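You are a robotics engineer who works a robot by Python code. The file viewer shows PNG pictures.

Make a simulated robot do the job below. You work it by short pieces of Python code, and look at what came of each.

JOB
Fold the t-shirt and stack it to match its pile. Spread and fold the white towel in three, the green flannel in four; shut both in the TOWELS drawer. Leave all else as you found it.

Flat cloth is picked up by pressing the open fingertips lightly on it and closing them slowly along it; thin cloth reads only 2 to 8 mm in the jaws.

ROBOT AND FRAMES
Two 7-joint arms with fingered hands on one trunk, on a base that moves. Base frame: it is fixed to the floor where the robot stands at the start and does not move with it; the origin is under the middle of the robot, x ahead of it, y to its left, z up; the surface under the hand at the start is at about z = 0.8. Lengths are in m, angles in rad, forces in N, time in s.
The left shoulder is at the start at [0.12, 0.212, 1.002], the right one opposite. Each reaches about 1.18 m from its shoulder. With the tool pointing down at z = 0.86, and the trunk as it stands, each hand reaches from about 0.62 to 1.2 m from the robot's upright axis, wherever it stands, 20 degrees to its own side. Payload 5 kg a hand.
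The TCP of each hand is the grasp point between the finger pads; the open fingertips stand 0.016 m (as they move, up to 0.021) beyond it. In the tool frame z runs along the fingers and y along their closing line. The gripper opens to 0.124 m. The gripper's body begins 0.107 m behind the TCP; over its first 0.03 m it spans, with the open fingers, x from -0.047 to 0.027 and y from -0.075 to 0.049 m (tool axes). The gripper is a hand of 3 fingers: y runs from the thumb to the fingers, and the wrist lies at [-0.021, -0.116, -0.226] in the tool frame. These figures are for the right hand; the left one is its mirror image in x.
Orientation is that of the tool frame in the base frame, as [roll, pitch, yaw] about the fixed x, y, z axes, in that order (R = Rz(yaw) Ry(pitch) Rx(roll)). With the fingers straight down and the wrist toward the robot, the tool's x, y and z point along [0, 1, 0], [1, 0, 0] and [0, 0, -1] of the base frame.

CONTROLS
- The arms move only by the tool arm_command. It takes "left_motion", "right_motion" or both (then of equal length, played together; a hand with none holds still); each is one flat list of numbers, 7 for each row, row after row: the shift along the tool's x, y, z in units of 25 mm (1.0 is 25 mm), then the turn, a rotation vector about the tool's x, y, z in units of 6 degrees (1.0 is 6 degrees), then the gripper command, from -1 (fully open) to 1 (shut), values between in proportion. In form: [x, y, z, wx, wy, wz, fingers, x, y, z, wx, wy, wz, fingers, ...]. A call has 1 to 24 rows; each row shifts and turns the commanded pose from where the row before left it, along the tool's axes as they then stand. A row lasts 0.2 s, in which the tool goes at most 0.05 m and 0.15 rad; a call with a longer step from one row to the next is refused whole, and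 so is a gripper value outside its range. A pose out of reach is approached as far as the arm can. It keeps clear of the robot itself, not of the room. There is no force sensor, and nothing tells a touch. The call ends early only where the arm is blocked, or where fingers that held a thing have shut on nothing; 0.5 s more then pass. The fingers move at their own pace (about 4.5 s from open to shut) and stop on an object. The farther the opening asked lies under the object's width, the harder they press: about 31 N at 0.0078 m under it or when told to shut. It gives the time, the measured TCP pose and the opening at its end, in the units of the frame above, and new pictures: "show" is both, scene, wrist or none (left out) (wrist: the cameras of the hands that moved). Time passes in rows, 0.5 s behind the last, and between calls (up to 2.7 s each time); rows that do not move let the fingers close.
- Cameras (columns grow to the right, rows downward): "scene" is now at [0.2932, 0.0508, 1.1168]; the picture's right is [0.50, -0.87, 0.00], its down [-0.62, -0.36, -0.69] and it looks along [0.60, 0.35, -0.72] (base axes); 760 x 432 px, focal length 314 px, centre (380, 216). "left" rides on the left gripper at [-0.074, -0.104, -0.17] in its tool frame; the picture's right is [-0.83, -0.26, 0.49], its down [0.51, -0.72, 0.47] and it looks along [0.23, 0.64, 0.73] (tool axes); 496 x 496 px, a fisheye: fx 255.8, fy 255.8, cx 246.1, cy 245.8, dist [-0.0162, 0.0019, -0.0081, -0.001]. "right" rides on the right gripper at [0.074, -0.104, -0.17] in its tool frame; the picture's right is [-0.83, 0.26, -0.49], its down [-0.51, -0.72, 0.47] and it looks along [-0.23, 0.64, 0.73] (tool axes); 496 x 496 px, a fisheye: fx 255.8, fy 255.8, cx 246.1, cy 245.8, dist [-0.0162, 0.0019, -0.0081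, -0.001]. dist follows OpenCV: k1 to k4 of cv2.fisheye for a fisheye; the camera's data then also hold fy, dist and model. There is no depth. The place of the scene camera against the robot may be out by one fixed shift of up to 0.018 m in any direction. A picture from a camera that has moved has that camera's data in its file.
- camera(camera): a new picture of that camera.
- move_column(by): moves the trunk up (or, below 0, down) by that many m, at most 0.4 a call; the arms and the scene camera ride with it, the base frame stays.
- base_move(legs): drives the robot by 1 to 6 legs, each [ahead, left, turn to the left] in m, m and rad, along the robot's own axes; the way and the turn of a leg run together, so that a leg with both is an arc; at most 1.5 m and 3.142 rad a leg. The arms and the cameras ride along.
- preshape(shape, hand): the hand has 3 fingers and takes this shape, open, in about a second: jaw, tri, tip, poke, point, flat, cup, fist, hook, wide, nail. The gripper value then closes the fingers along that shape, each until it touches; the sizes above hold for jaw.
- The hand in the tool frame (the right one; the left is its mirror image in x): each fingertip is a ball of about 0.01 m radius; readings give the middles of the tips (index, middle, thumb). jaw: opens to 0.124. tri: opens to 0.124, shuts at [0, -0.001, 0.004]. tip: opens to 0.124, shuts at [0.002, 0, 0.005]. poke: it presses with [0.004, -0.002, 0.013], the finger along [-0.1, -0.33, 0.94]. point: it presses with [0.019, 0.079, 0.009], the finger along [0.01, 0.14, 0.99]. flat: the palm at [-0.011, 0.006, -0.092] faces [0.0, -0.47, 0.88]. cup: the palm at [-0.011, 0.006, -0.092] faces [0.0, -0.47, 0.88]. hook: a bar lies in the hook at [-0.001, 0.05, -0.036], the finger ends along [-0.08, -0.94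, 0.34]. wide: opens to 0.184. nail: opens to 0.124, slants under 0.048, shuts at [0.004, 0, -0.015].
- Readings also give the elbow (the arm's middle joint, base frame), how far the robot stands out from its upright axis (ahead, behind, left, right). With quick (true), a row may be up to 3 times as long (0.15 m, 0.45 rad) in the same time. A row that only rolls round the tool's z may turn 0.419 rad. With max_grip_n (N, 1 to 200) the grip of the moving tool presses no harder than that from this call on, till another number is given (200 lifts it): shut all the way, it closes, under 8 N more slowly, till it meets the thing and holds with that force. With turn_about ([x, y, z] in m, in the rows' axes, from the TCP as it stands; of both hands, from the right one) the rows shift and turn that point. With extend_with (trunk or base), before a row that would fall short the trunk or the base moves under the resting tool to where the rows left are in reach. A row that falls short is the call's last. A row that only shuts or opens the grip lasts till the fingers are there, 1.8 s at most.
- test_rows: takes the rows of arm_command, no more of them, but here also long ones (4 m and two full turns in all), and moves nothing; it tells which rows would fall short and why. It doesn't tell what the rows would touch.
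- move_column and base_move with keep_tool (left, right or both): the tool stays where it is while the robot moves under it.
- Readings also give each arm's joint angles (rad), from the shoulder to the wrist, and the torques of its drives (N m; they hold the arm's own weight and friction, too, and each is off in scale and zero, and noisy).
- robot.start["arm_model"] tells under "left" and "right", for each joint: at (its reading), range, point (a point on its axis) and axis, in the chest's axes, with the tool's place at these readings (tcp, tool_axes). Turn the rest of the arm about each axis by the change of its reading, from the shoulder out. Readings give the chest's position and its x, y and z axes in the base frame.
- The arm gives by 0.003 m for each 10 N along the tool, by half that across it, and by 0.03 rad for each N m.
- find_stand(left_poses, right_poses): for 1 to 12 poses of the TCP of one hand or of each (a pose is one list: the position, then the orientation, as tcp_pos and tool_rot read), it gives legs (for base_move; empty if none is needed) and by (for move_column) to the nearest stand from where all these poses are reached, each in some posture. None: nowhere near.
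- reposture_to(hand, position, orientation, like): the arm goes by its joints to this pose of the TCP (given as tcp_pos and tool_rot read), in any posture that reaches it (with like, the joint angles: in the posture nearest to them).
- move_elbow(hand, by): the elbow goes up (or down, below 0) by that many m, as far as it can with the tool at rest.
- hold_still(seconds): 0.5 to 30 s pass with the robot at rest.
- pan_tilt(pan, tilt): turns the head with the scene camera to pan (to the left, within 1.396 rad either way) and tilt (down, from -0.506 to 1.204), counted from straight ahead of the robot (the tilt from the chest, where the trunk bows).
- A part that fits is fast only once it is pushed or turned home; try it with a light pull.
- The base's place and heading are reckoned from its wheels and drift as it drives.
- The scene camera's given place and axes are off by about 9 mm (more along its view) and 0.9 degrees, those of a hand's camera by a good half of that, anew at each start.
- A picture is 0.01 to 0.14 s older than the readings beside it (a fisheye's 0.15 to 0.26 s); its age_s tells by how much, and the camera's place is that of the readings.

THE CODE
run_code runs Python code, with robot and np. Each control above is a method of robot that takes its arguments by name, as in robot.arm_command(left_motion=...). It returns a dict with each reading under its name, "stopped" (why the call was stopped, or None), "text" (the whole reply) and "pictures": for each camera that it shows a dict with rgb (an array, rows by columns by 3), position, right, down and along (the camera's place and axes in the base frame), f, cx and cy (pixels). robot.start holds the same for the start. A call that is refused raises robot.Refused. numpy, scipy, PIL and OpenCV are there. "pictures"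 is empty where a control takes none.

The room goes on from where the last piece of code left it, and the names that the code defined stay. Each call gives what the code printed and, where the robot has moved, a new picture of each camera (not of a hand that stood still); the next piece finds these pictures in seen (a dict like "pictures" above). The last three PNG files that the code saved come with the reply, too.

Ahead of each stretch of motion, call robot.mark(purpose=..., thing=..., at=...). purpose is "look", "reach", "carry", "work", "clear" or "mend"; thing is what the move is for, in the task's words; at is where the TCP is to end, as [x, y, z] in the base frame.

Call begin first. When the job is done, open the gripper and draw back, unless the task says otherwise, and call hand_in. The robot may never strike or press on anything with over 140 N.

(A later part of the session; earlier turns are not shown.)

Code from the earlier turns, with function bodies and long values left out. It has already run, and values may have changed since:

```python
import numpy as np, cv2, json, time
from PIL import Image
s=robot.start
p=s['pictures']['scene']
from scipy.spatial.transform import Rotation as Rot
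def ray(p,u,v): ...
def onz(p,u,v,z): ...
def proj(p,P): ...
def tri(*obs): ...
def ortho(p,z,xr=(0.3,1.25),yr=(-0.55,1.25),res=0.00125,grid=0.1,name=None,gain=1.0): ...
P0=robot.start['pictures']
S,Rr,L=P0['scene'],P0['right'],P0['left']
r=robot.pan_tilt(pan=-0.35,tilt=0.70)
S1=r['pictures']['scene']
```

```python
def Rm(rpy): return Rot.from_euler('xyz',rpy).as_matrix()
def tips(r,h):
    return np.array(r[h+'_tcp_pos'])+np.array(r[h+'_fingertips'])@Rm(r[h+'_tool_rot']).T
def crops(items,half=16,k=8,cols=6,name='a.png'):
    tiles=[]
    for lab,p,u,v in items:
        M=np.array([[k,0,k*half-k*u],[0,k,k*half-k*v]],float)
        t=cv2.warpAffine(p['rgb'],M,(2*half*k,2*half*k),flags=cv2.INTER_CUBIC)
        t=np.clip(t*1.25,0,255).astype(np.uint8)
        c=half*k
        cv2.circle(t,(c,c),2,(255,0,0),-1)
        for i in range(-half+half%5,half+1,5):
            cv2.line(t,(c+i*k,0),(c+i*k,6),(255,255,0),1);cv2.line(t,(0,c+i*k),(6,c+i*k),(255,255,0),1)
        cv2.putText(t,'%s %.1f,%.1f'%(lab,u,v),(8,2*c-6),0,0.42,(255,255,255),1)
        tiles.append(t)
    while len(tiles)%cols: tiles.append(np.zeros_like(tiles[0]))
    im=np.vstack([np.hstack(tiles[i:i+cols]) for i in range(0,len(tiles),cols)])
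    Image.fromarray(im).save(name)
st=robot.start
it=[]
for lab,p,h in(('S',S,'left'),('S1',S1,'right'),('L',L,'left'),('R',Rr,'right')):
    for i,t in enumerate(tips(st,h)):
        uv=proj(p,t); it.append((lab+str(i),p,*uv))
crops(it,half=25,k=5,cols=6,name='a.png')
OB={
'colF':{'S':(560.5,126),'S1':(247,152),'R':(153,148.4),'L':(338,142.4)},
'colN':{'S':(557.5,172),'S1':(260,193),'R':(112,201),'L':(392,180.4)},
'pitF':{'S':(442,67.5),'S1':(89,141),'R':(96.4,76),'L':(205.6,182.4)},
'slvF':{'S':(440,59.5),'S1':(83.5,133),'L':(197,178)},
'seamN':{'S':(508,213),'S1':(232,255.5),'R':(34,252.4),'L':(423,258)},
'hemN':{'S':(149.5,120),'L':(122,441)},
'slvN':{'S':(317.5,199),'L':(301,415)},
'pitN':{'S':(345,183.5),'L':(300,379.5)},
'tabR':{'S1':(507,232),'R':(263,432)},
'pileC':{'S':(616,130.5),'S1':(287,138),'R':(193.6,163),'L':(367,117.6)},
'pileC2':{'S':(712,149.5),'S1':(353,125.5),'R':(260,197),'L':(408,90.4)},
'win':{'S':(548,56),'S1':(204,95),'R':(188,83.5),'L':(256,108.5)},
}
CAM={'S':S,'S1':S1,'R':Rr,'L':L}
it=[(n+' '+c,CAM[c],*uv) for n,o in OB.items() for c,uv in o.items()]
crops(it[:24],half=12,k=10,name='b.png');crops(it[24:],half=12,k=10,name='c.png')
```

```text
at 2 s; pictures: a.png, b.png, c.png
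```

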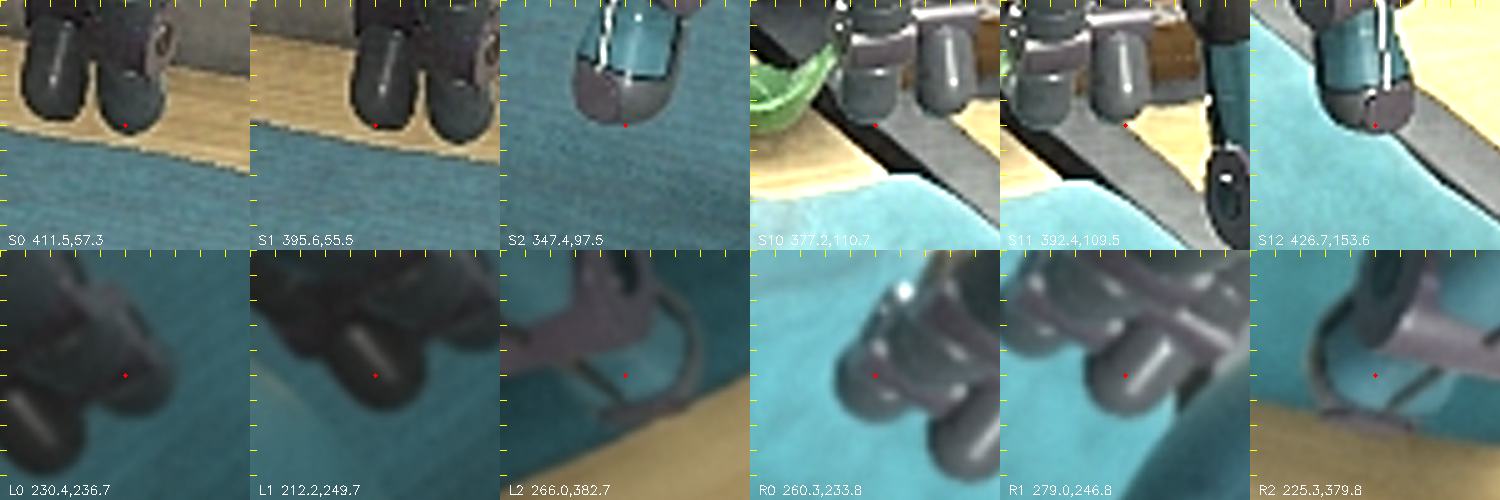

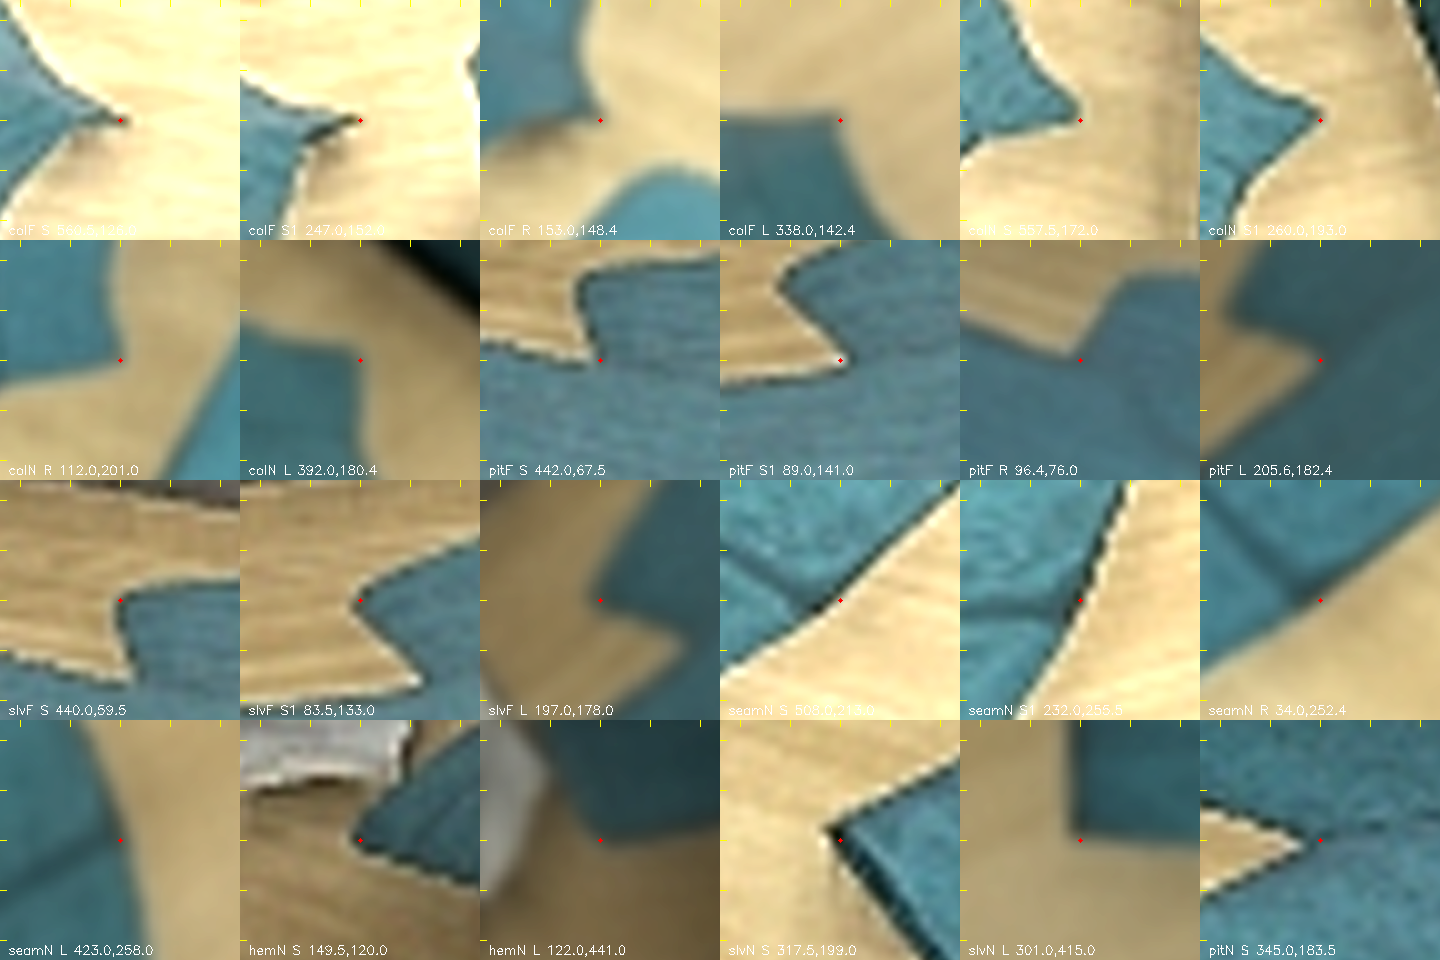

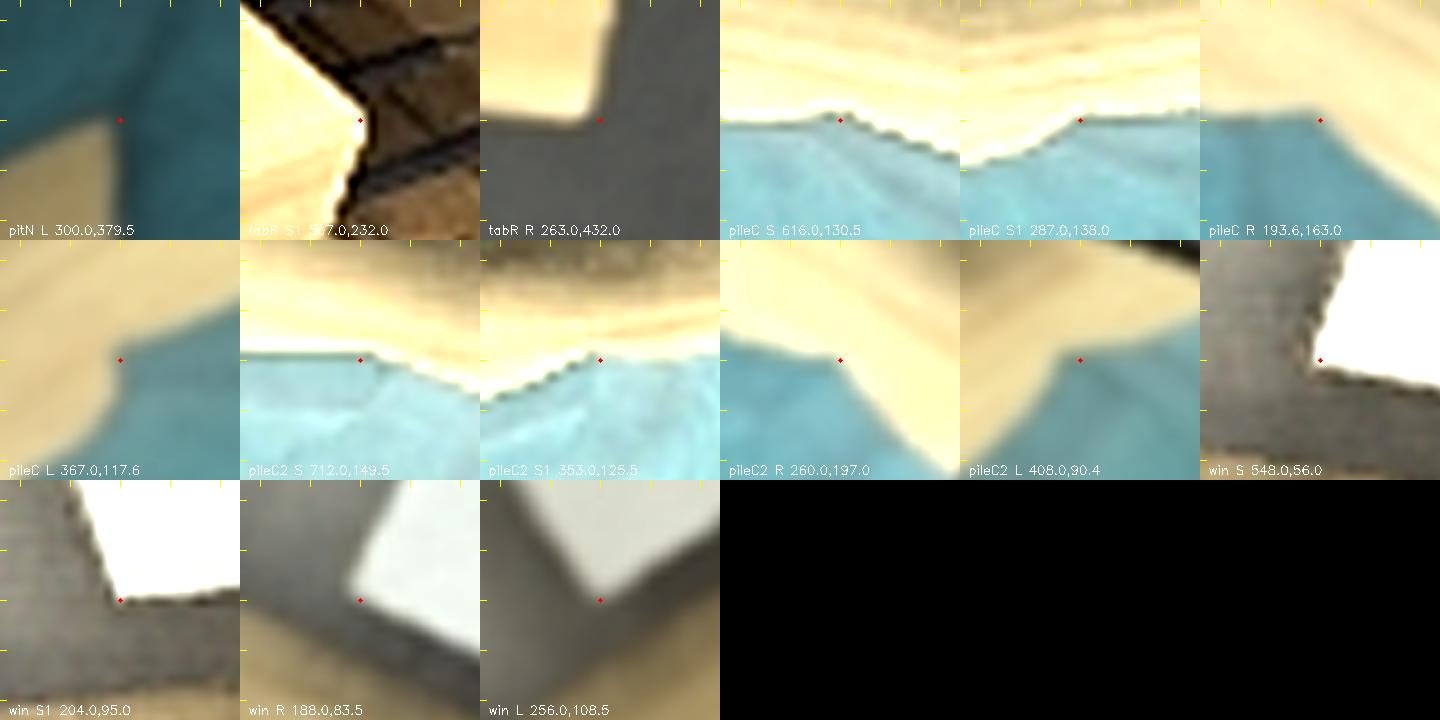

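```python
from scipy.optimize import least_squares
OB={
'colF':{'S':(561,126.2),'S1':(247,151.7),'R':(153.3,148.4),'L':(338,141.5)},
'colN':{'S':(557.7,171.8),'S1':(260.3,192.3),'R':(112.2,201.5),'L':(392,179.3)},
'pitF':{'S':(441.5,68),'S1':(90.3,141.7),'R':(95.6,76),'L':(206,182.4)},
'seamN':{'S':(505.5,214.3),'S1':(230.7,257.5),'R':(32.6,253.3),'L':(423,256.8)},
'hemN':{'S':(148.5,120.3),'L':(121.5,442)},
'slvN':{'S':(316,197.7),'L':(299.8,414.7)},
'pitN':{'S':(344.5,183.7),'L':(299.5,378.6)},
'tabR':{'S1':(507.8,231.5),'R':(261.8,432.7)},
'pileC':{'S':(616,129.6),'S1':(287,137.4),'R':(193.4,161.8),'L':(366,116.6)},
'pileC2':{'S':(713,148.7),'S1':(352.3,124.6),'R':(260,197),'L':(406,89.6)},
'win':{'S':(546.8,56.5),'S1':(203.8,95.2),'R':(186.5,82.8),'L':(256,108.7)},
}
onplane={'colN':0.004,'pitF':0.003,'seamN':0.003,'hemN':0.003,'slvN':0.004,'pitN':0.003,'tabR':0.0}
TIP=[('S','left',0,(412.5,52.5)),('S','left',1,(397.2,50.2)),('S','left',2,(347.4,89)),('S1','right',0,(376.2,104.4)),('S1','right',1,(391.4,102.7)),('S1','right',2,(425.1,146.9)),
('L','left',0,(232,237.1)),('L','left',1,(213.8,248.5)),('R','right',0,(260.7,234.8)),('R','right',1,(279.4,246.6))]
def corr(p,e,shift=np.zeros(3)):
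    A=np.stack([p['right'],p['down'],p['along']],1); q=dict(p)
    q['position']=np.array(p['position'])+A@e[:3]+shift
    B=A@Rot.from_rotvec(e[3:6]).as_matrix()
    q['right'],q['down'],q['along']=B[:,0],B[:,1],B[:,2]
    return q
names=list(OB)
X0=np.array([tri(*[(CAM[c],*uv) for c,uv in OB[n].items()])[0] for n in names])
def res(x):
    es,el,er,sh,zt=x[:6],x[6:12],x[12:18],x[18:21],x[21]; X=x[22:].reshape(-1,3)
    C={'S':corr(S,es,sh),'S1':corr(S1,es,sh),'L':corr(L,el),'R':corr(Rr,er)}
    o=[]
    for n,P in zip(names,X):
        for c,uv in OB[n].items(): o+=list((proj(C[c],P)-uv)/0.7)
        if n in onplane: o.append((P[2]-zt-onplane[n])/0.0015)
    for c,h,i,uv in TIP: o+=list((proj(C[c],tips(st,h)[i])-uv)/(2.0 if c[0]=='S' else 1.2))
    o+=list(es[:3]/0.007)+list(es[3:]/0.011)+list(el[:3]/0.004)+list(el[3:]/0.007)+list(er[:3]/0.004)+list(er[3:]/0.007)+list(sh/0.008)+[(zt-0.8)/0.02]
    return np.array(o)
x0=np.r_[np.zeros(21),0.8,X0.ravel()]
sol=least_squares(res,x0); x=sol.x
cov=np.linalg.inv(sol.jac.T@sol.jac)
np.set_printoptions(precision=4,suppress=True,linewidth=150)
print(sol.cost,len(sol.fun)); print(x[:22]); print(np.sqrt(np.diag(cov))[:22])
for n,P in zip(names,x[22:].reshape(-1,3)): print(n,P)
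print(sol.fun.round(1))
ES,EL,ER,SH,ZT=x[:6],x[6:12],x[12:18],x[18:21],x[21]
ortho(corr(S,ES,SH),ZT+.003,name='a.png');ortho(corr(S1,ES,SH),ZT+.003,name='b.png');ortho(corr(L,EL),ZT+.003,name='c.png');
```

```text
10.362653753914822 121
[-0.0029  0.006  -0.      0.0042  0.0123 -0.0157 -0.0013  0.0003 -0.0039 -0.0018  0.0001  0.0111 -0.     -0.0012 -0.0053 -0.001  -0.0027  0.0046
 -0.001  -0.001  -0.0051  0.8009]
[0.0019 0.004  0.0037 0.0035 0.0029 0.0024 0.0014 0.0012 0.002  0.0037 0.0042 0.0029 0.0016 0.0012 0.0021 0.0038 0.0049 0.0033 0.0016 0.0024 0.0053
 0.0024]
colF [0.9292 0.0175 0.8042]
colN [0.7755 0.001  0.8045]
pitF [1.0736 0.3207 0.8036]
seamN [0.6368 0.048  0.8036]
hemN [0.5358 0.6848 0.804 ]
slvN [0.5277 0.2874 0.8053]
pitN [0.575  0.2715 0.8042]
tabR [ 0.56   -0.3382  0.8013]
pileC [ 0.9328 -0.0663  0.8219]
pileC2 [ 0.9499 -0.2101  0.8225]
win [1.2071 0.1027 0.8338]
[ 0.2  0.2 -0.6  0.1  0.2  0.1  0.1 -0.1 -0.1 -0.2  0.3  0.  -0.2 -0.2  0.2 -0.  -0.3  0.4 -0.2  0.1  0.1 -0.5  0.  -0.3 -0.2 -0.2 -0.4  0.2  0.6
 -0.3 -0.4 -0.7  0.4  0.1 -0.2  0.1  0.1 -0.2  0.   0.   0.   0.3 -0.2 -0.1  0.3  0.1  0.2 -0.2  0.   0.2 -0.4  0.5  0.5  0.   0.3 -0.5 -0.2  0.2
 -0.3  0.   0.4  0.1 -0.2  0.5  0.1 -0.5  0.3  0.1 -0.3 -0.2  0.5 -0.  -0.1 -0.3  0.1  0.4  0.1  0.3  0.2 -0.1 -0.8 -0.4 -0.6  0.2 -0.6  0.   0.1
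  0.   0.5  0.2 -0.2 -0.2 -0.7  0.1  0.7 -0.   0.1 -0.3  0.7 -0.4  0.9 -0.   0.4  1.1 -1.4 -0.3  0.1 -1.  -0.3  0.   1.6 -0.  -0.3 -1.3 -0.1 -0.4
  0.7 -0.1 -0.1 -0.6  0. ]
at 2 s; pictures: a.png, b.png, c.png
```

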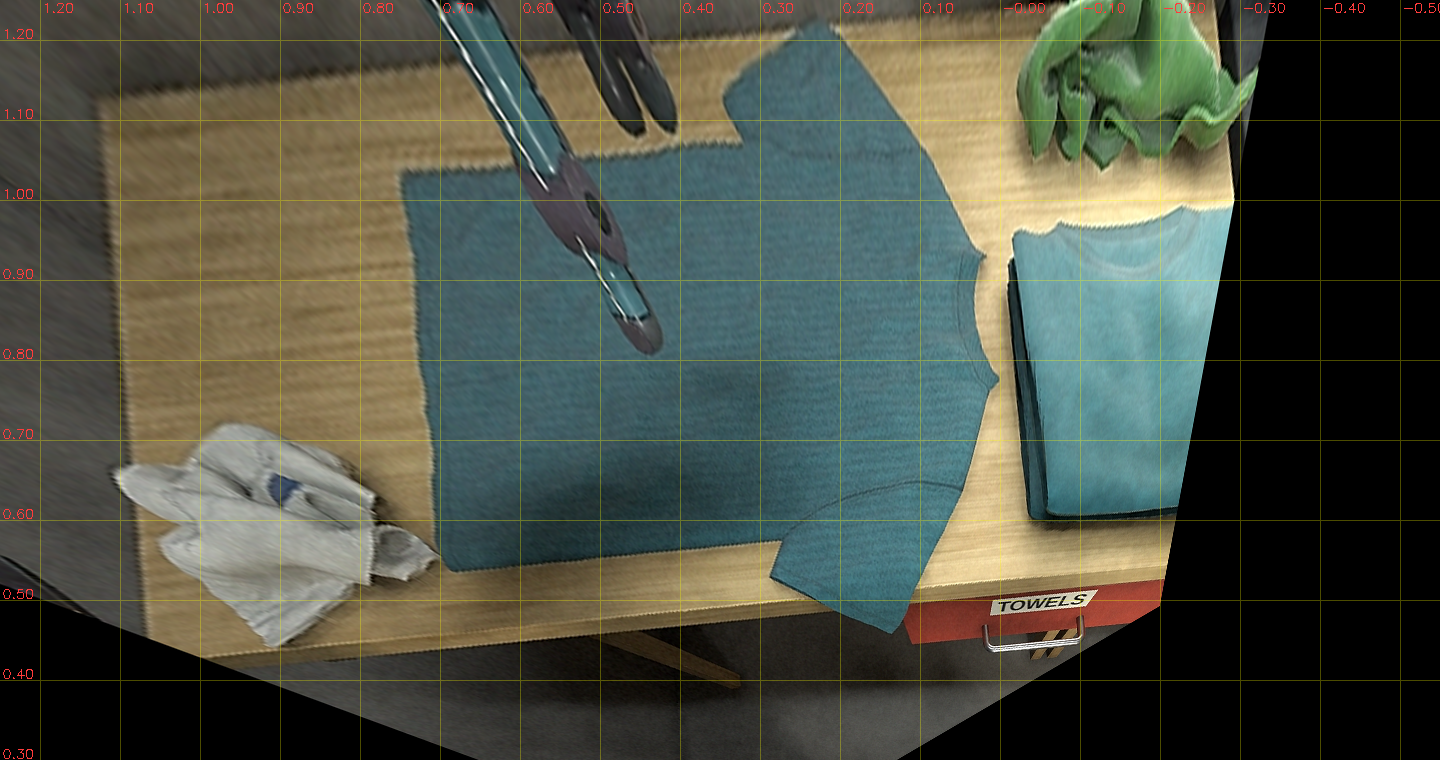

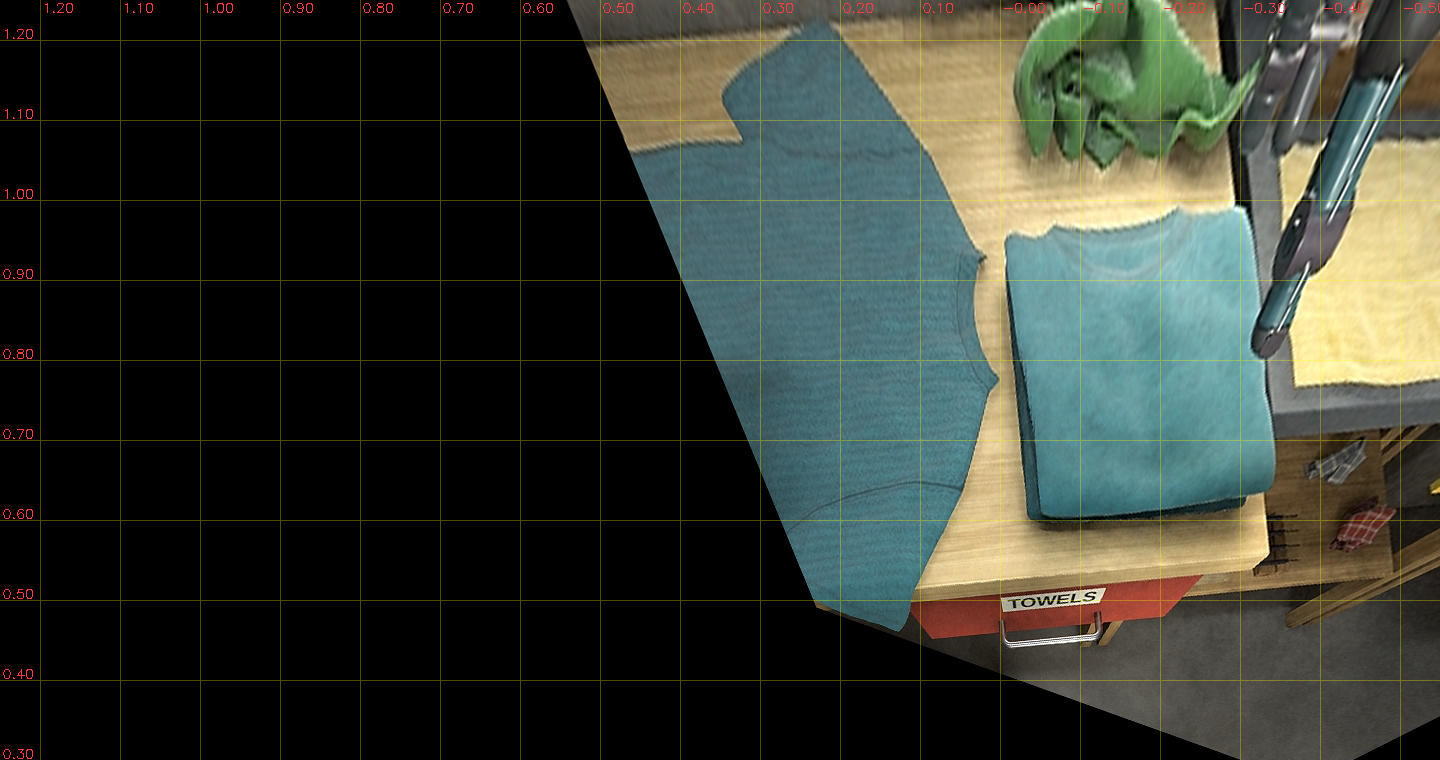

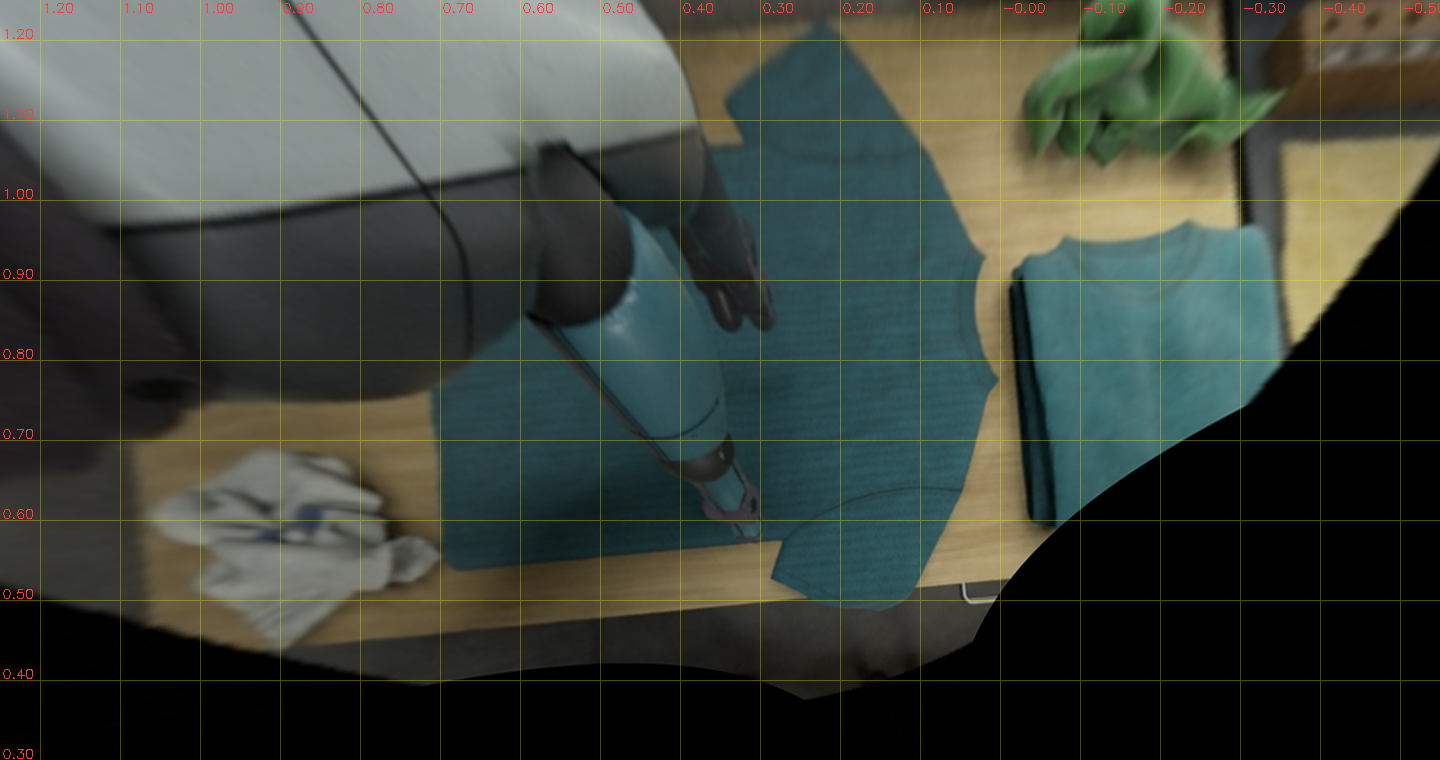

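```python
TH=0.096
def Rz(a): return Rot.from_euler('z',a).as_matrix()
RT=Rz(TH); OT=np.zeros(3)
def T2B(P): return np.asarray(P,float)@RT.T+OT
def B2T(P): return (np.asarray(P,float)-OT)@RT
HEAD=[0.0]
def cal(p,name):
    if name=='scene': return corr(p,ES,Rz(HEAD[0])@SH)
    return corr(p,EL if name=='left' else ER)
def toT(p):
    q=dict(p); q['position']=B2T(p['position'])
    for k in('right','down','along'): q[k]=np.array(p[k])@RT
    return q
def cam(p,name): return toT(cal(p,name))
R0=np.array([[0,1,0],[1,0,0],[0,0,-1.0]]).T
def ori(yaw=0,tilt=0,side=0):
    # table frame; tilt>0: fingers point forward (away from the wrist); side>0: fingers lean to the hand's left
    return Rz(np.radians(yaw))@Rot.from_euler('y',-np.radians(tilt)).as_matrix()@Rot.from_euler('x',np.radians(side)).as_matrix()@R0
def pose6(P,R): return list(map(float,T2B(P)))+list(map(float,Rot.from_matrix(RT@R).as_euler('xyz')))
a=ortho(cam(S1,'scene'),0.828,xr=(0.5,1.05),yr=(-0.45,0.0),res=0.0008,grid=0.05)
b=ortho(cam(Rr,'right'),0.828,xr=(0.5,1.05),yr=(-0.45,0.0),res=0.0008,grid=0.05)
Image.fromarray(np.hstack([a,b])).save('a.png')
ortho(cam(S,'scene'),0.804,xr=(0.4,1.3),yr=(-0.2,1.1),res=0.001,grid=0.05,name='b.png')
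print('near sleeve tip',tri((cam(S,'scene'),386.5,282.5),(cam(S1,'scene'),135,424)))
print('pile near right',tri((cam(S1,'scene'),477,200),(cam(Rr,'right'),271,394)))
print('pile near left',tri((cam(S1,'scene'),311,255),(cam(S,'scene'),588,263),(cam(Rr,'right'),66,322)))
Lp=[pose6([0.61,0.6,0.82],ori()),pose6([1.09,0.6,0.82],ori())]
Rp=[pose6([0.55,0.12,0.82],ori()),pose6([1.17,0.13,0.82],ori())]
print(robot.find_stand(left_poses=Lp,right_poses=Rp))
```

```text
near sleeve tip (array([0.4901, 0.0979, 0.768 ]), [0.0009, 0.0009])
pile near right (array([ 0.5834, -0.3752,  0.8262]), [0.0016, 0.0016])
pile near left (array([ 0.5798, -0.1075,  0.8229]), [0.0003, 0.0011, 0.0009])
{'stopped': None, 'text': 'legs: [[0.45, -0.075, 0.0]]\nby: 0.2', 'legs': [[0.45, -0.075, 0.0]], 'by': 0.2, 'pictures': {}}
at 2 s; pictures: scene, a.png, b.png
```

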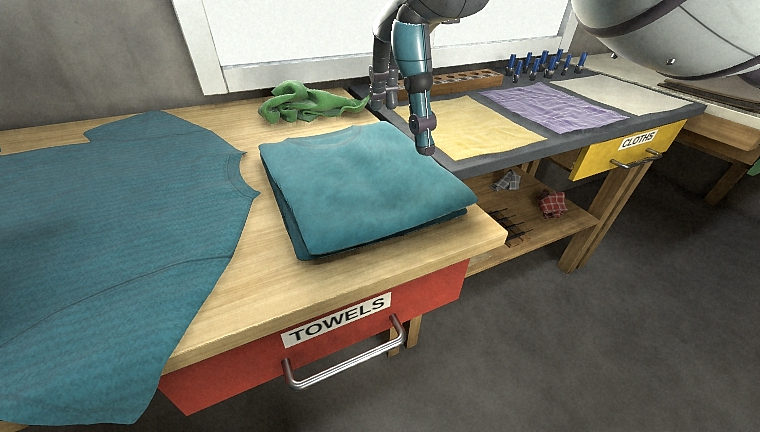

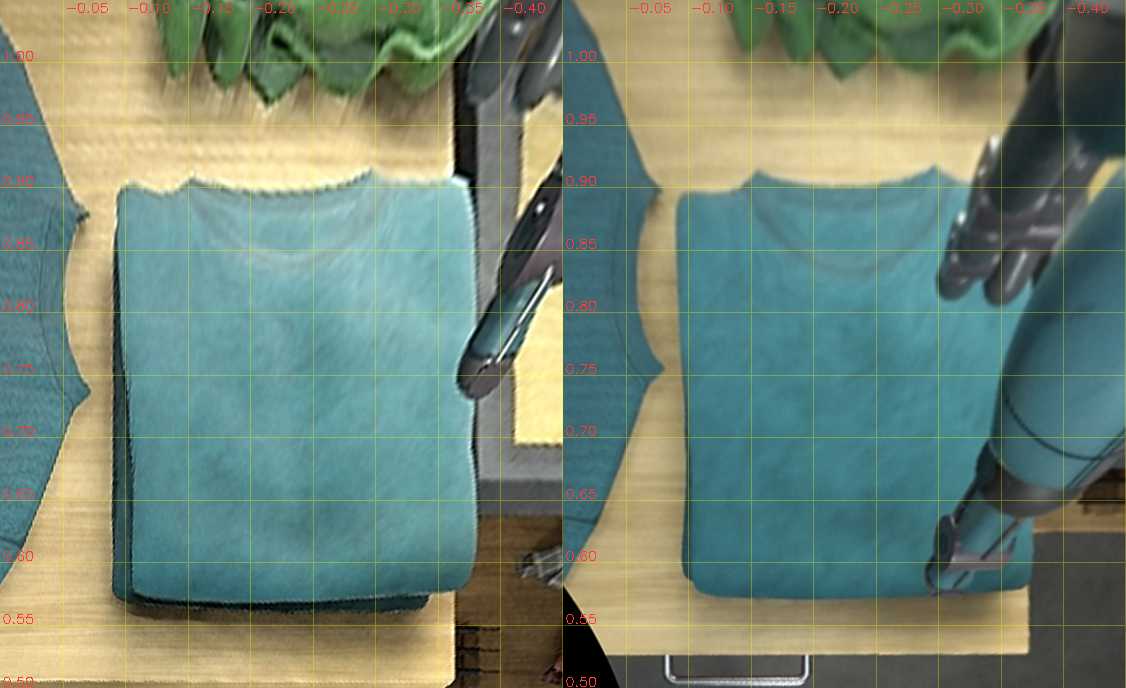

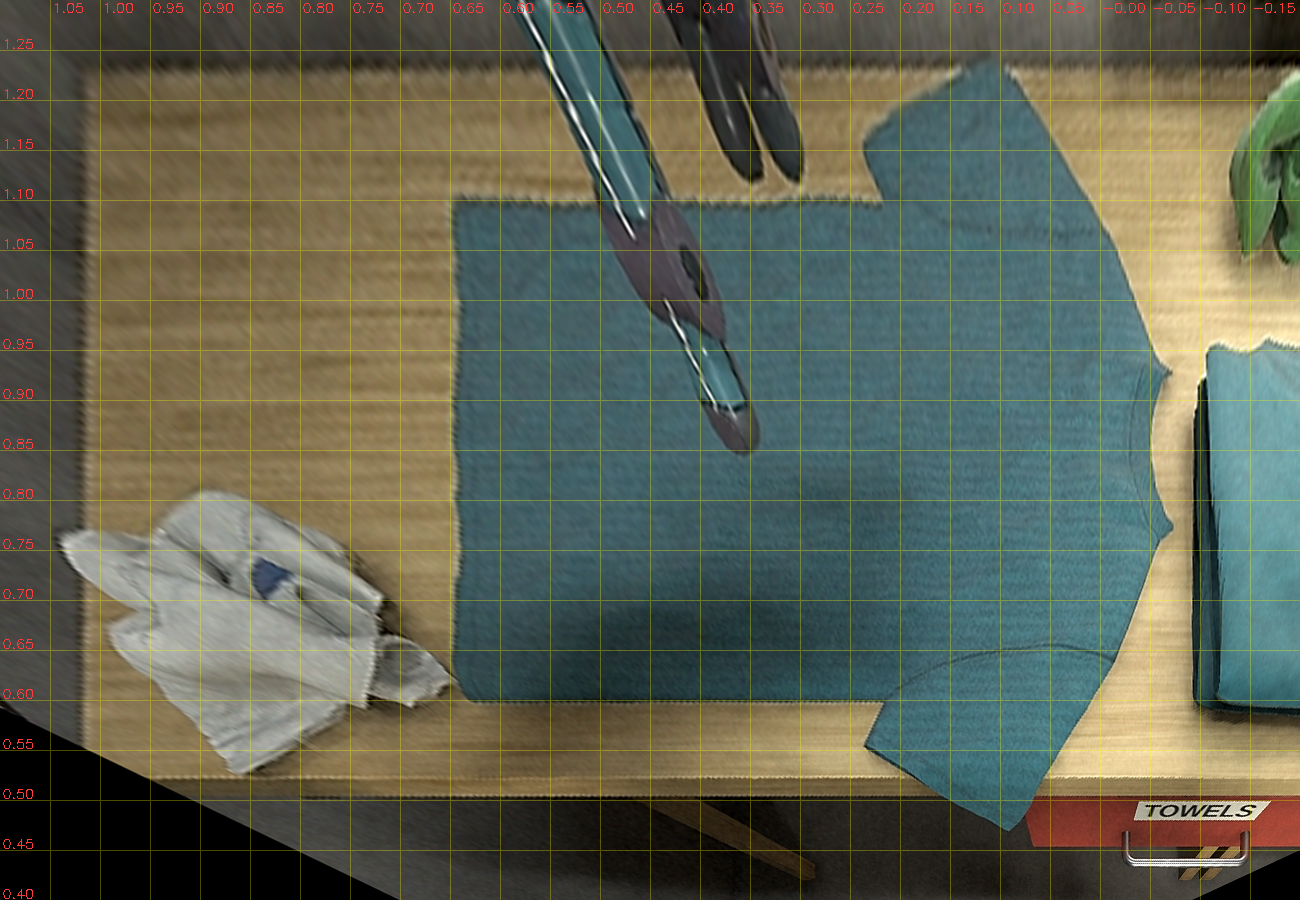

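```python
from scipy.spatial.transform import Slerp
ST={}
def upd(r):
    for k,v in r.items():
        if k not in('pictures','text'): ST[k]=v
    if 'robot x, y, heading' in r: HEAD[0]=r['robot x, y, heading'][2]
    return r
upd(r)
def cur(h): return B2T(ST[h+'_tcp_pos']), RT.T@Rm(ST[h+'_tool_rot'])
def basepose():
    x,y,a=ST['robot x, y, heading']; p=B2T([x,y,0]); return np.array([p[0],p[1],a-np.arctan2(RT[1,0],RT[0,0])])
def leg_to(X,Y,a,frm=None):
    b=basepose() if frm is None else np.array(frm)
    d=(Rz(b[2]).T@np.array([X-b[0],Y-b[1],0]))[:2]; t=a-b[2]
    V=np.eye(2) if abs(t)<1e-6 else np.array([[np.sin(t),-(1-np.cos(t))],[1-np.cos(t),np.sin(t)]])/t
    u=np.linalg.solve(V,d); return [float(u[0]),float(u[1]),float(t)]
def mark(purpose,thing,at): robot.mark(purpose=purpose,thing=thing,at=[round(float(v),3) for v in T2B(at)])
def ytr(R):
    # yaw, tilt, side in degrees
    e=Rot.from_matrix(R@R0.T).as_euler('ZYX',degrees=True); return np.array([e[0],-e[1],e[2]]).round(1)
def show(r=None):
    print('t',ST['time'],'stopped',ST.get('stopped'),'base',basepose(),'chest',B2T(ST['chest position']))
    for h in('left','right'):
        p,R=cur(h); print(h,p,ytr(R),'gap',ST[h+'_finger_gap'],'q',ST[h+'_joint angles'],'tq',ST[h+'_joint torques'],'elb',B2T(ST[h+'_elbow']).round(2))
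mark('reach','the t-shirt',[0.62,0.56,1.18])
r=upd(robot.move_column(by=0.22)); print(r['text'])
r=upd(robot.base_move(legs=[leg_to(0.0,0.33,0.0)])); show()
r=upd(robot.pan_tilt(pan=0.0,tilt=0.85)); print(r['text'])
S2=cam(r['pictures']['scene'],'scene'); print(S2['position'],S2['along'])
ortho(S2,0.804,xr=(0.4,1.3),yr=(-0.45,1.1),res=0.001,grid=0.05,name='a.png');
```

```text
time: 5.0
left_tcp_pos: [0.6346, 0.2468, 1.1813]
left_tool_rot: [3.14, 0.007, 1.578]
left_finger_gap: 0.1238
left_shape: jaw
left_fingertips: [[-0.0087, 0.0709, 0.0036], [0.0155, 0.0709, 0.0053], [-0.0001, -0.0724, 0.0023]]
left_joint angles: [1.702, 0.937, -0.621, 2.197, 1.141, -1.892, 0.925]
left_joint torques: [31.77, 6.41, 12.18, -1.79, -1.09, 0.97, 0.21]
left_elbow: [0.367, 0.5851, 1.1349]
right_tcp_pos: [0.665, -0.1994, 1.1684]
right_tool_rot: [3.14, -0.007, 1.574]
right_finger_gap: 0.1238
right_shape: jaw
right_fingertips: [[0.0087, 0.0709, 0.0035], [-0.0156, 0.0709, 0.0049], [-0.0002, -0.0719, 0.0017]]
right_joint angles: [1.92, 0.937, -0.953, 2.145, -1.979, 1.738, -2.114]
right_joint torques: [33.12, 2.78, 16.94, -2.08, -0.81, -0.58, 0.22]
right_elbow: [0.383, -0.5798, 1.1908]
trunk travel left (down, up): [-0.413, 0.151]
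robot x, y, heading: [0.0004, 0.0007, 0.001]
stands out: [0.76, 0.27, 0.68, 0.67]
chest position: [0.0596, -0.0, 1.2269]
chest axes: [[0.8756, 0.0, -0.4831], [0.0, 1.0, 0.0], [0.4831, 0.0, 0.8756]]
head pan, tilt: [-0.351, 0.702]
t 9.0 stopped None base [-0.0037  0.3372  0.003 ] chest [0.0573 0.3384 1.2267]
left [0.6312 0.5882 1.1823] [ 0.7  0.2 -0.4] gap 0.1238 q [1.703, 0.935, -0.621, 2.197, 1.141, -1.892, 0.925] tq [30.98, 6.89, 11.97, -1.15, -0.96, 1.07, 0.27] elb [0.36 0.92 1.13]
right [0.6643 0.1423 1.1696] [0.5 0.2 0.4] gap 0.1238 q [1.922, 0.937, -0.953, 2.145, -1.981, 1.737, -2.114] tq [31.96, 2.92, 16.29, -1.87, -1.02, -0.63, 0.18] elb [ 0.38 -0.24  1.19]
time: 10.2
left_tcp_pos: [0.5721, 0.6456, 1.1823]
left_tool_rot: [3.138, 0.007, 1.679]
left_finger_gap: 0.1238
left_shape: jaw
left_fingertips: [[-0.0087, 0.0709, 0.0036], [0.0155, 0.0709, 0.0053], [-0.0001, -0.0724, 0.0023]]
left_joint angles: [1.703, 0.935, -0.621, 2.197, 1.141, -1.892, 0.925]
left_joint torques: [31.41, 6.0, 12.15, -2.02, -1.05, 0.95, 0.24]
left_elbow: [0.2719, 0.9549, 1.1349]
right_tcp_pos: [0.6478, 0.2049, 1.1695]
right_tool_rot: [3.138, -0.007, 1.676]
right_finger_gap: 0.1238
right_shape: jaw
right_fingertips: [[0.0087, 0.0709, 0.0035], [-0.0156, 0.0709, 0.0049], [-0.0002, -0.0719, 0.0017]]
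right_joint angles: [1.922, 0.937, -0.953, 2.145, -1.981, 1.737, -2.114]
right_joint torques: [32.19, 3.51, 16.57, -1.76, -0.9, -0.7, 0.14]
right_elbow: [0.4059, -0.202, 1.1911]
trunk travel left (down, up): [-0.412, 0.151]
robot x, y, heading: [-0.036, 0.3354, 0.099]
stands out: [0.76, 0.27, 0.68, 0.67]
chest position: [0.0248, 0.3419, 1.2267]
chest axes: [[0.8713, 0.0885, -0.4827], [-0.1011, 0.9949, 0.0], [0.4803, 0.0488, 0.8758]]
head pan, tilt: [0.002, 0.848]
[0.2347 0.3409 1.3343] [ 0.6643 -0.008  -0.7474]
at 10 s; pictures: scene, right, left, a.png
```

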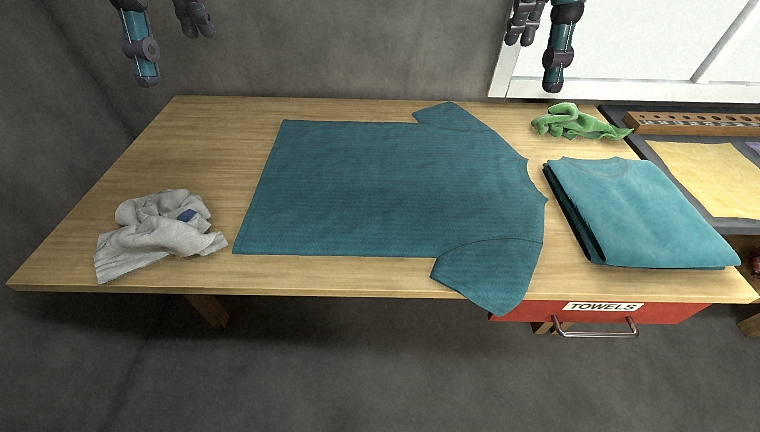

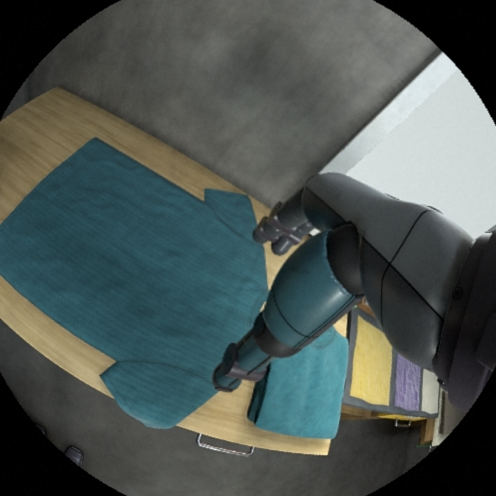

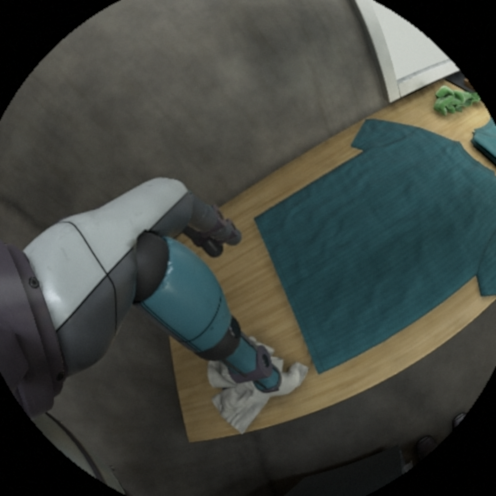

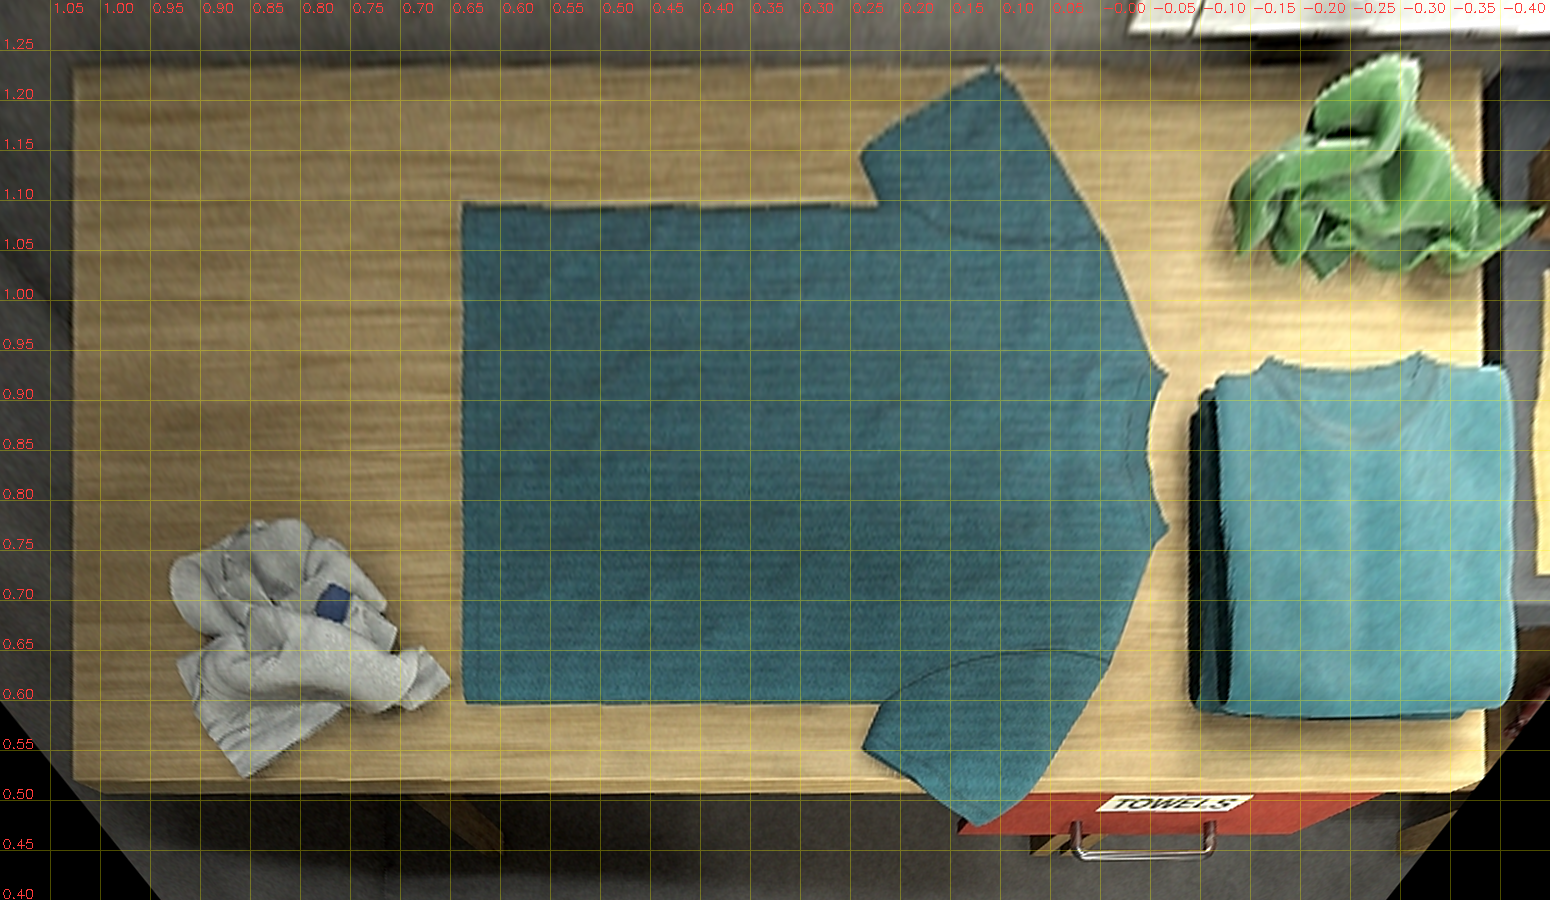

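```python
from scipy.interpolate import PchipInterpolator
CMD={}
def sync(h=None):
    for k in ([h] if h else ['left','right']):
        p,R=cur(k); e=Rot.from_matrix(R@R0.T).as_euler('ZYX',degrees=True)
        g=CMD[k][6] if k in CMD else ST[k+'_finger_gap']
        CMD[k]=np.r_[p,e[0],-e[1],e[2],g]
sync()
def spline(start,wps,lin=False):
    # wps: (rows, X,Y,Z,yaw,tilt,side,gap); None keeps the value before
    T=[0];V=[np.array(start,float)]
    for w in wps:
        T.append(T[-1]+w[0]); v=V[-1].copy()
        for i,a in enumerate(w[1:]):
            if a is not None: v[i]=a
        V.append(v)
    V=np.array(V); t=np.arange(1,T[-1]+1)
    if lin or len(T)==2: out=np.stack([np.interp(t,T,V[:,i]) for i in range(7)],1)
    else: out=PchipInterpolator(T,V,axis=0)(t)
    return out
def torows(start,seq):
    rows=[];p=np.array(start[:3]);R=ori(*start[3:6]);mx=[0,0]
    for v in seq:
        R2=ori(*v[3:6]); d=R.T@(v[:3]-p); w=Rot.from_matrix(R.T@R2).as_rotvec()
        mx=[max(mx[0],np.linalg.norm(d)),max(mx[1],np.linalg.norm(w))]
        rows.append(list(d/0.025)+list(np.degrees(w)/6)+[float(np.clip(1-2*v[6]/0.124,-1,1))]); p=v[:3];R=R2
    return np.array(rows),mx
def prep(left,right,lin):
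    Q={}
    for h,w in(('left',left),('right',right)):
        if w is not None: Q[h]=w if isinstance(w,np.ndarray) else spline(CMD[h],w,lin)
    n=max(len(q) for q in Q.values())
    for h in Q: Q[h]=np.vstack([Q[h]]+[Q[h][-1:]]*(n-len(Q[h])))
    return Q,n
def test(left=None,right=None,lin=False):
    Q,n=prep(left,right,lin); kw={}
    for h in Q:
        print(h,'max step',np.round(torows(CMD[h],Q[h])[1],3),n)
        q=Q[h] if n<=24 else Q[h][np.unique(np.linspace(0,n-1,24).round().astype(int))]
        kw[h+'_motion']=[float(v) for v in torows(CMD[h],q)[0].ravel()]
    t=robot.test_rows(**kw)['text']; print(t); return t
LOG=[]
def go(left=None,right=None,lin=False,quiet=False,**extra):
    Q,n=prep(left,right,lin)
    for h in Q:
        mx=torows(CMD[h],Q[h])[1]; k=3 if extra.get('quick') else 1
        assert mx[0]<=0.05*k and mx[1]<=0.15*k,(h,mx)
    nch=int(np.ceil(n/24)); ed=np.linspace(0,n,nch+1).round().astype(int)
    for a,b in zip(ed[:-1],ed[1:]):
        kw={h+'_motion':[float(v) for v in torows(CMD[h],Q[h][a:b])[0].ravel()] for h in Q}
        r=upd(robot.arm_command(**kw,**extra)); LOG.append({k:v for k,v in r.items() if k!='pictures'})
        for h in Q: CMD[h]=Q[h][b-1].copy()
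        if r['stopped']:
            print('STOPPED',r['text']); sync(); return r
    if not quiet:
        for h in Q:
            p,R=cur(h); print(h,p,'err',((p-CMD[h][:3])*1000).round(1),ytr(R),'gap',ST[h+'_finger_gap'],'q',ST[h+'_joint angles'],'tq',ST[h+'_joint torques'])
    return r
AM=robot.start['arm_model']
def fk(h,q,chest=None):
    m=AM[h]; R=np.eye(3); t=np.zeros(3); ax=[];pt=[]
    for i in range(7):
        a=R@np.array(m['axis'][i]); a/=np.linalg.norm(a); p=R@np.array(m['point'][i])+t; ax.append(a);pt.append(p)
        Q=Rot.from_rotvec(a*(q[i]-m['at'][i])).as_matrix(); R=Q@R; t=Q@(t-p)+p
    P=R@np.array(m['tcp'])+t; A=R@np.array(m['tool_axes']).T
    if chest is None: C=RT.T@np.array(ST['chest axes']).T; c=B2T(ST['chest position'])
    else: C,c=chest
    P=C@P+c; A=C@A; ax=np.array(ax)@C.T; pt=np.array(pt)@C.T+c
    J=np.vstack([np.cross(ax,P-pt).T,ax.T])
    return P,A,J,pt
def ik(h,v,q0,chest=None):
    lo,hi=np.array(AM[h]['range']).T; Rt=ori(*v[3:6])
    def f(q):
        P,A,J,_=fk(h,q,chest); return np.r_[(P-v[:3])*10,Rot.from_matrix(A@Rt.T).as_rotvec()*2,(q-q0)*0.01]
    s=least_squares(f,np.clip(q0,lo+0.031,hi-0.031),bounds=(lo+0.03,hi-0.03))
    return s.x,np.linalg.norm(s.fun[:3])/10,np.linalg.norm(s.fun[3:6])/2
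for h in CMD:
    P,A,J,pt=fk(h,ST[h+'_joint angles']); print(P,cur(h)[0],ytr(A))
N=None
test(left=[(16,0.61,0.598,0.87,-90,0,0,0.04),(3,N,N,0.82),(5,0.71,0.58,0.92),(5,0.81,0.58,0.83)],
     right=[(16,0.545,0.105,0.87,90,0,0,0.04),(3,N,N,0.82),(5,0.71,0.12,0.98),(5,0.875,0.12,0.83)])
test(left=[(16,1.08,0.598,0.87,-90,0,20,0.04),(3,N,N,0.82)],
     right=[(16,1.18,0.125,0.87,30,0,0,0.04),(3,N,N,0.82)])
```

```text
[0.6316 0.5874 1.1825] [0.6313 0.5878 1.1823] [ 0.7  0.3 -0.4]
[0.6644 0.1418 1.1695] [0.6645 0.1419 1.1695] [0.6 0.3 0.3]
left max step [0.039 0.178] 29
right max step [0.064 0.176] 29
right hand would fall short: row 5, 6, 7, 8, 9, 10, 11, 12, 13, 14, 15, 16, 17, 18, 19, 20, 21, 22, 23, 24 (row 5: joint 7 at its end (1 is at the shoulder); short by 0.011 m and 0.07 rad; another posture of the arm reaches the last pose; with extend_with the robot looks for a place from which the rows are in reach)
left fingertips at the last pose, as now bent (base frame): [[0.748, 0.583, 0.826], [0.773, 0.586, 0.825], [0.744, 0.727, 0.828]]
right fingertips at the last pose, as now bent (base frame): [[0.844, 0.273, 0.826], [0.868, 0.277, 0.825], [0.866, 0.132, 0.828]]
left max step [0.055 0.182] 19
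right max step [0.061 0.058] 19
left hand would fall short: row 13, 14, 15, 16, 17, 18, 19 (row 13: the arm is stretched; short by 0.025 m and 0.052 rad; the last pose is in reach with the trunk moved by -0.25 m; with extend_with the robot looks for a place from which the rows are in reach)
right hand would fall short: row 8, 9, 10, 11, 12, 13, 14, 15, 16, 17, 18, 19 (row 8: joint 7 at its end (1 is at the shoulder); short by 0.033 m and 0.035 rad; no clear posture reaches the last pose from here; it does with the base 0.2 m ahead and 0.0 to the left; with extend_with the robot looks for a place from which the rows are in reach)
left fingertips at the last pose, as now bent (base frame): [[1.017, 0.628, 0.813], [1.041, 0.63, 0.821], [1.011, 0.771, 0.818]]
right fingertips at the last pose, as now bent (base frame): [[1.215, 0.286, 0.816], [1.231, 0.266, 0.815], [1.104, 0.196, 0.818]]
at 10 s; pictures: scene
```

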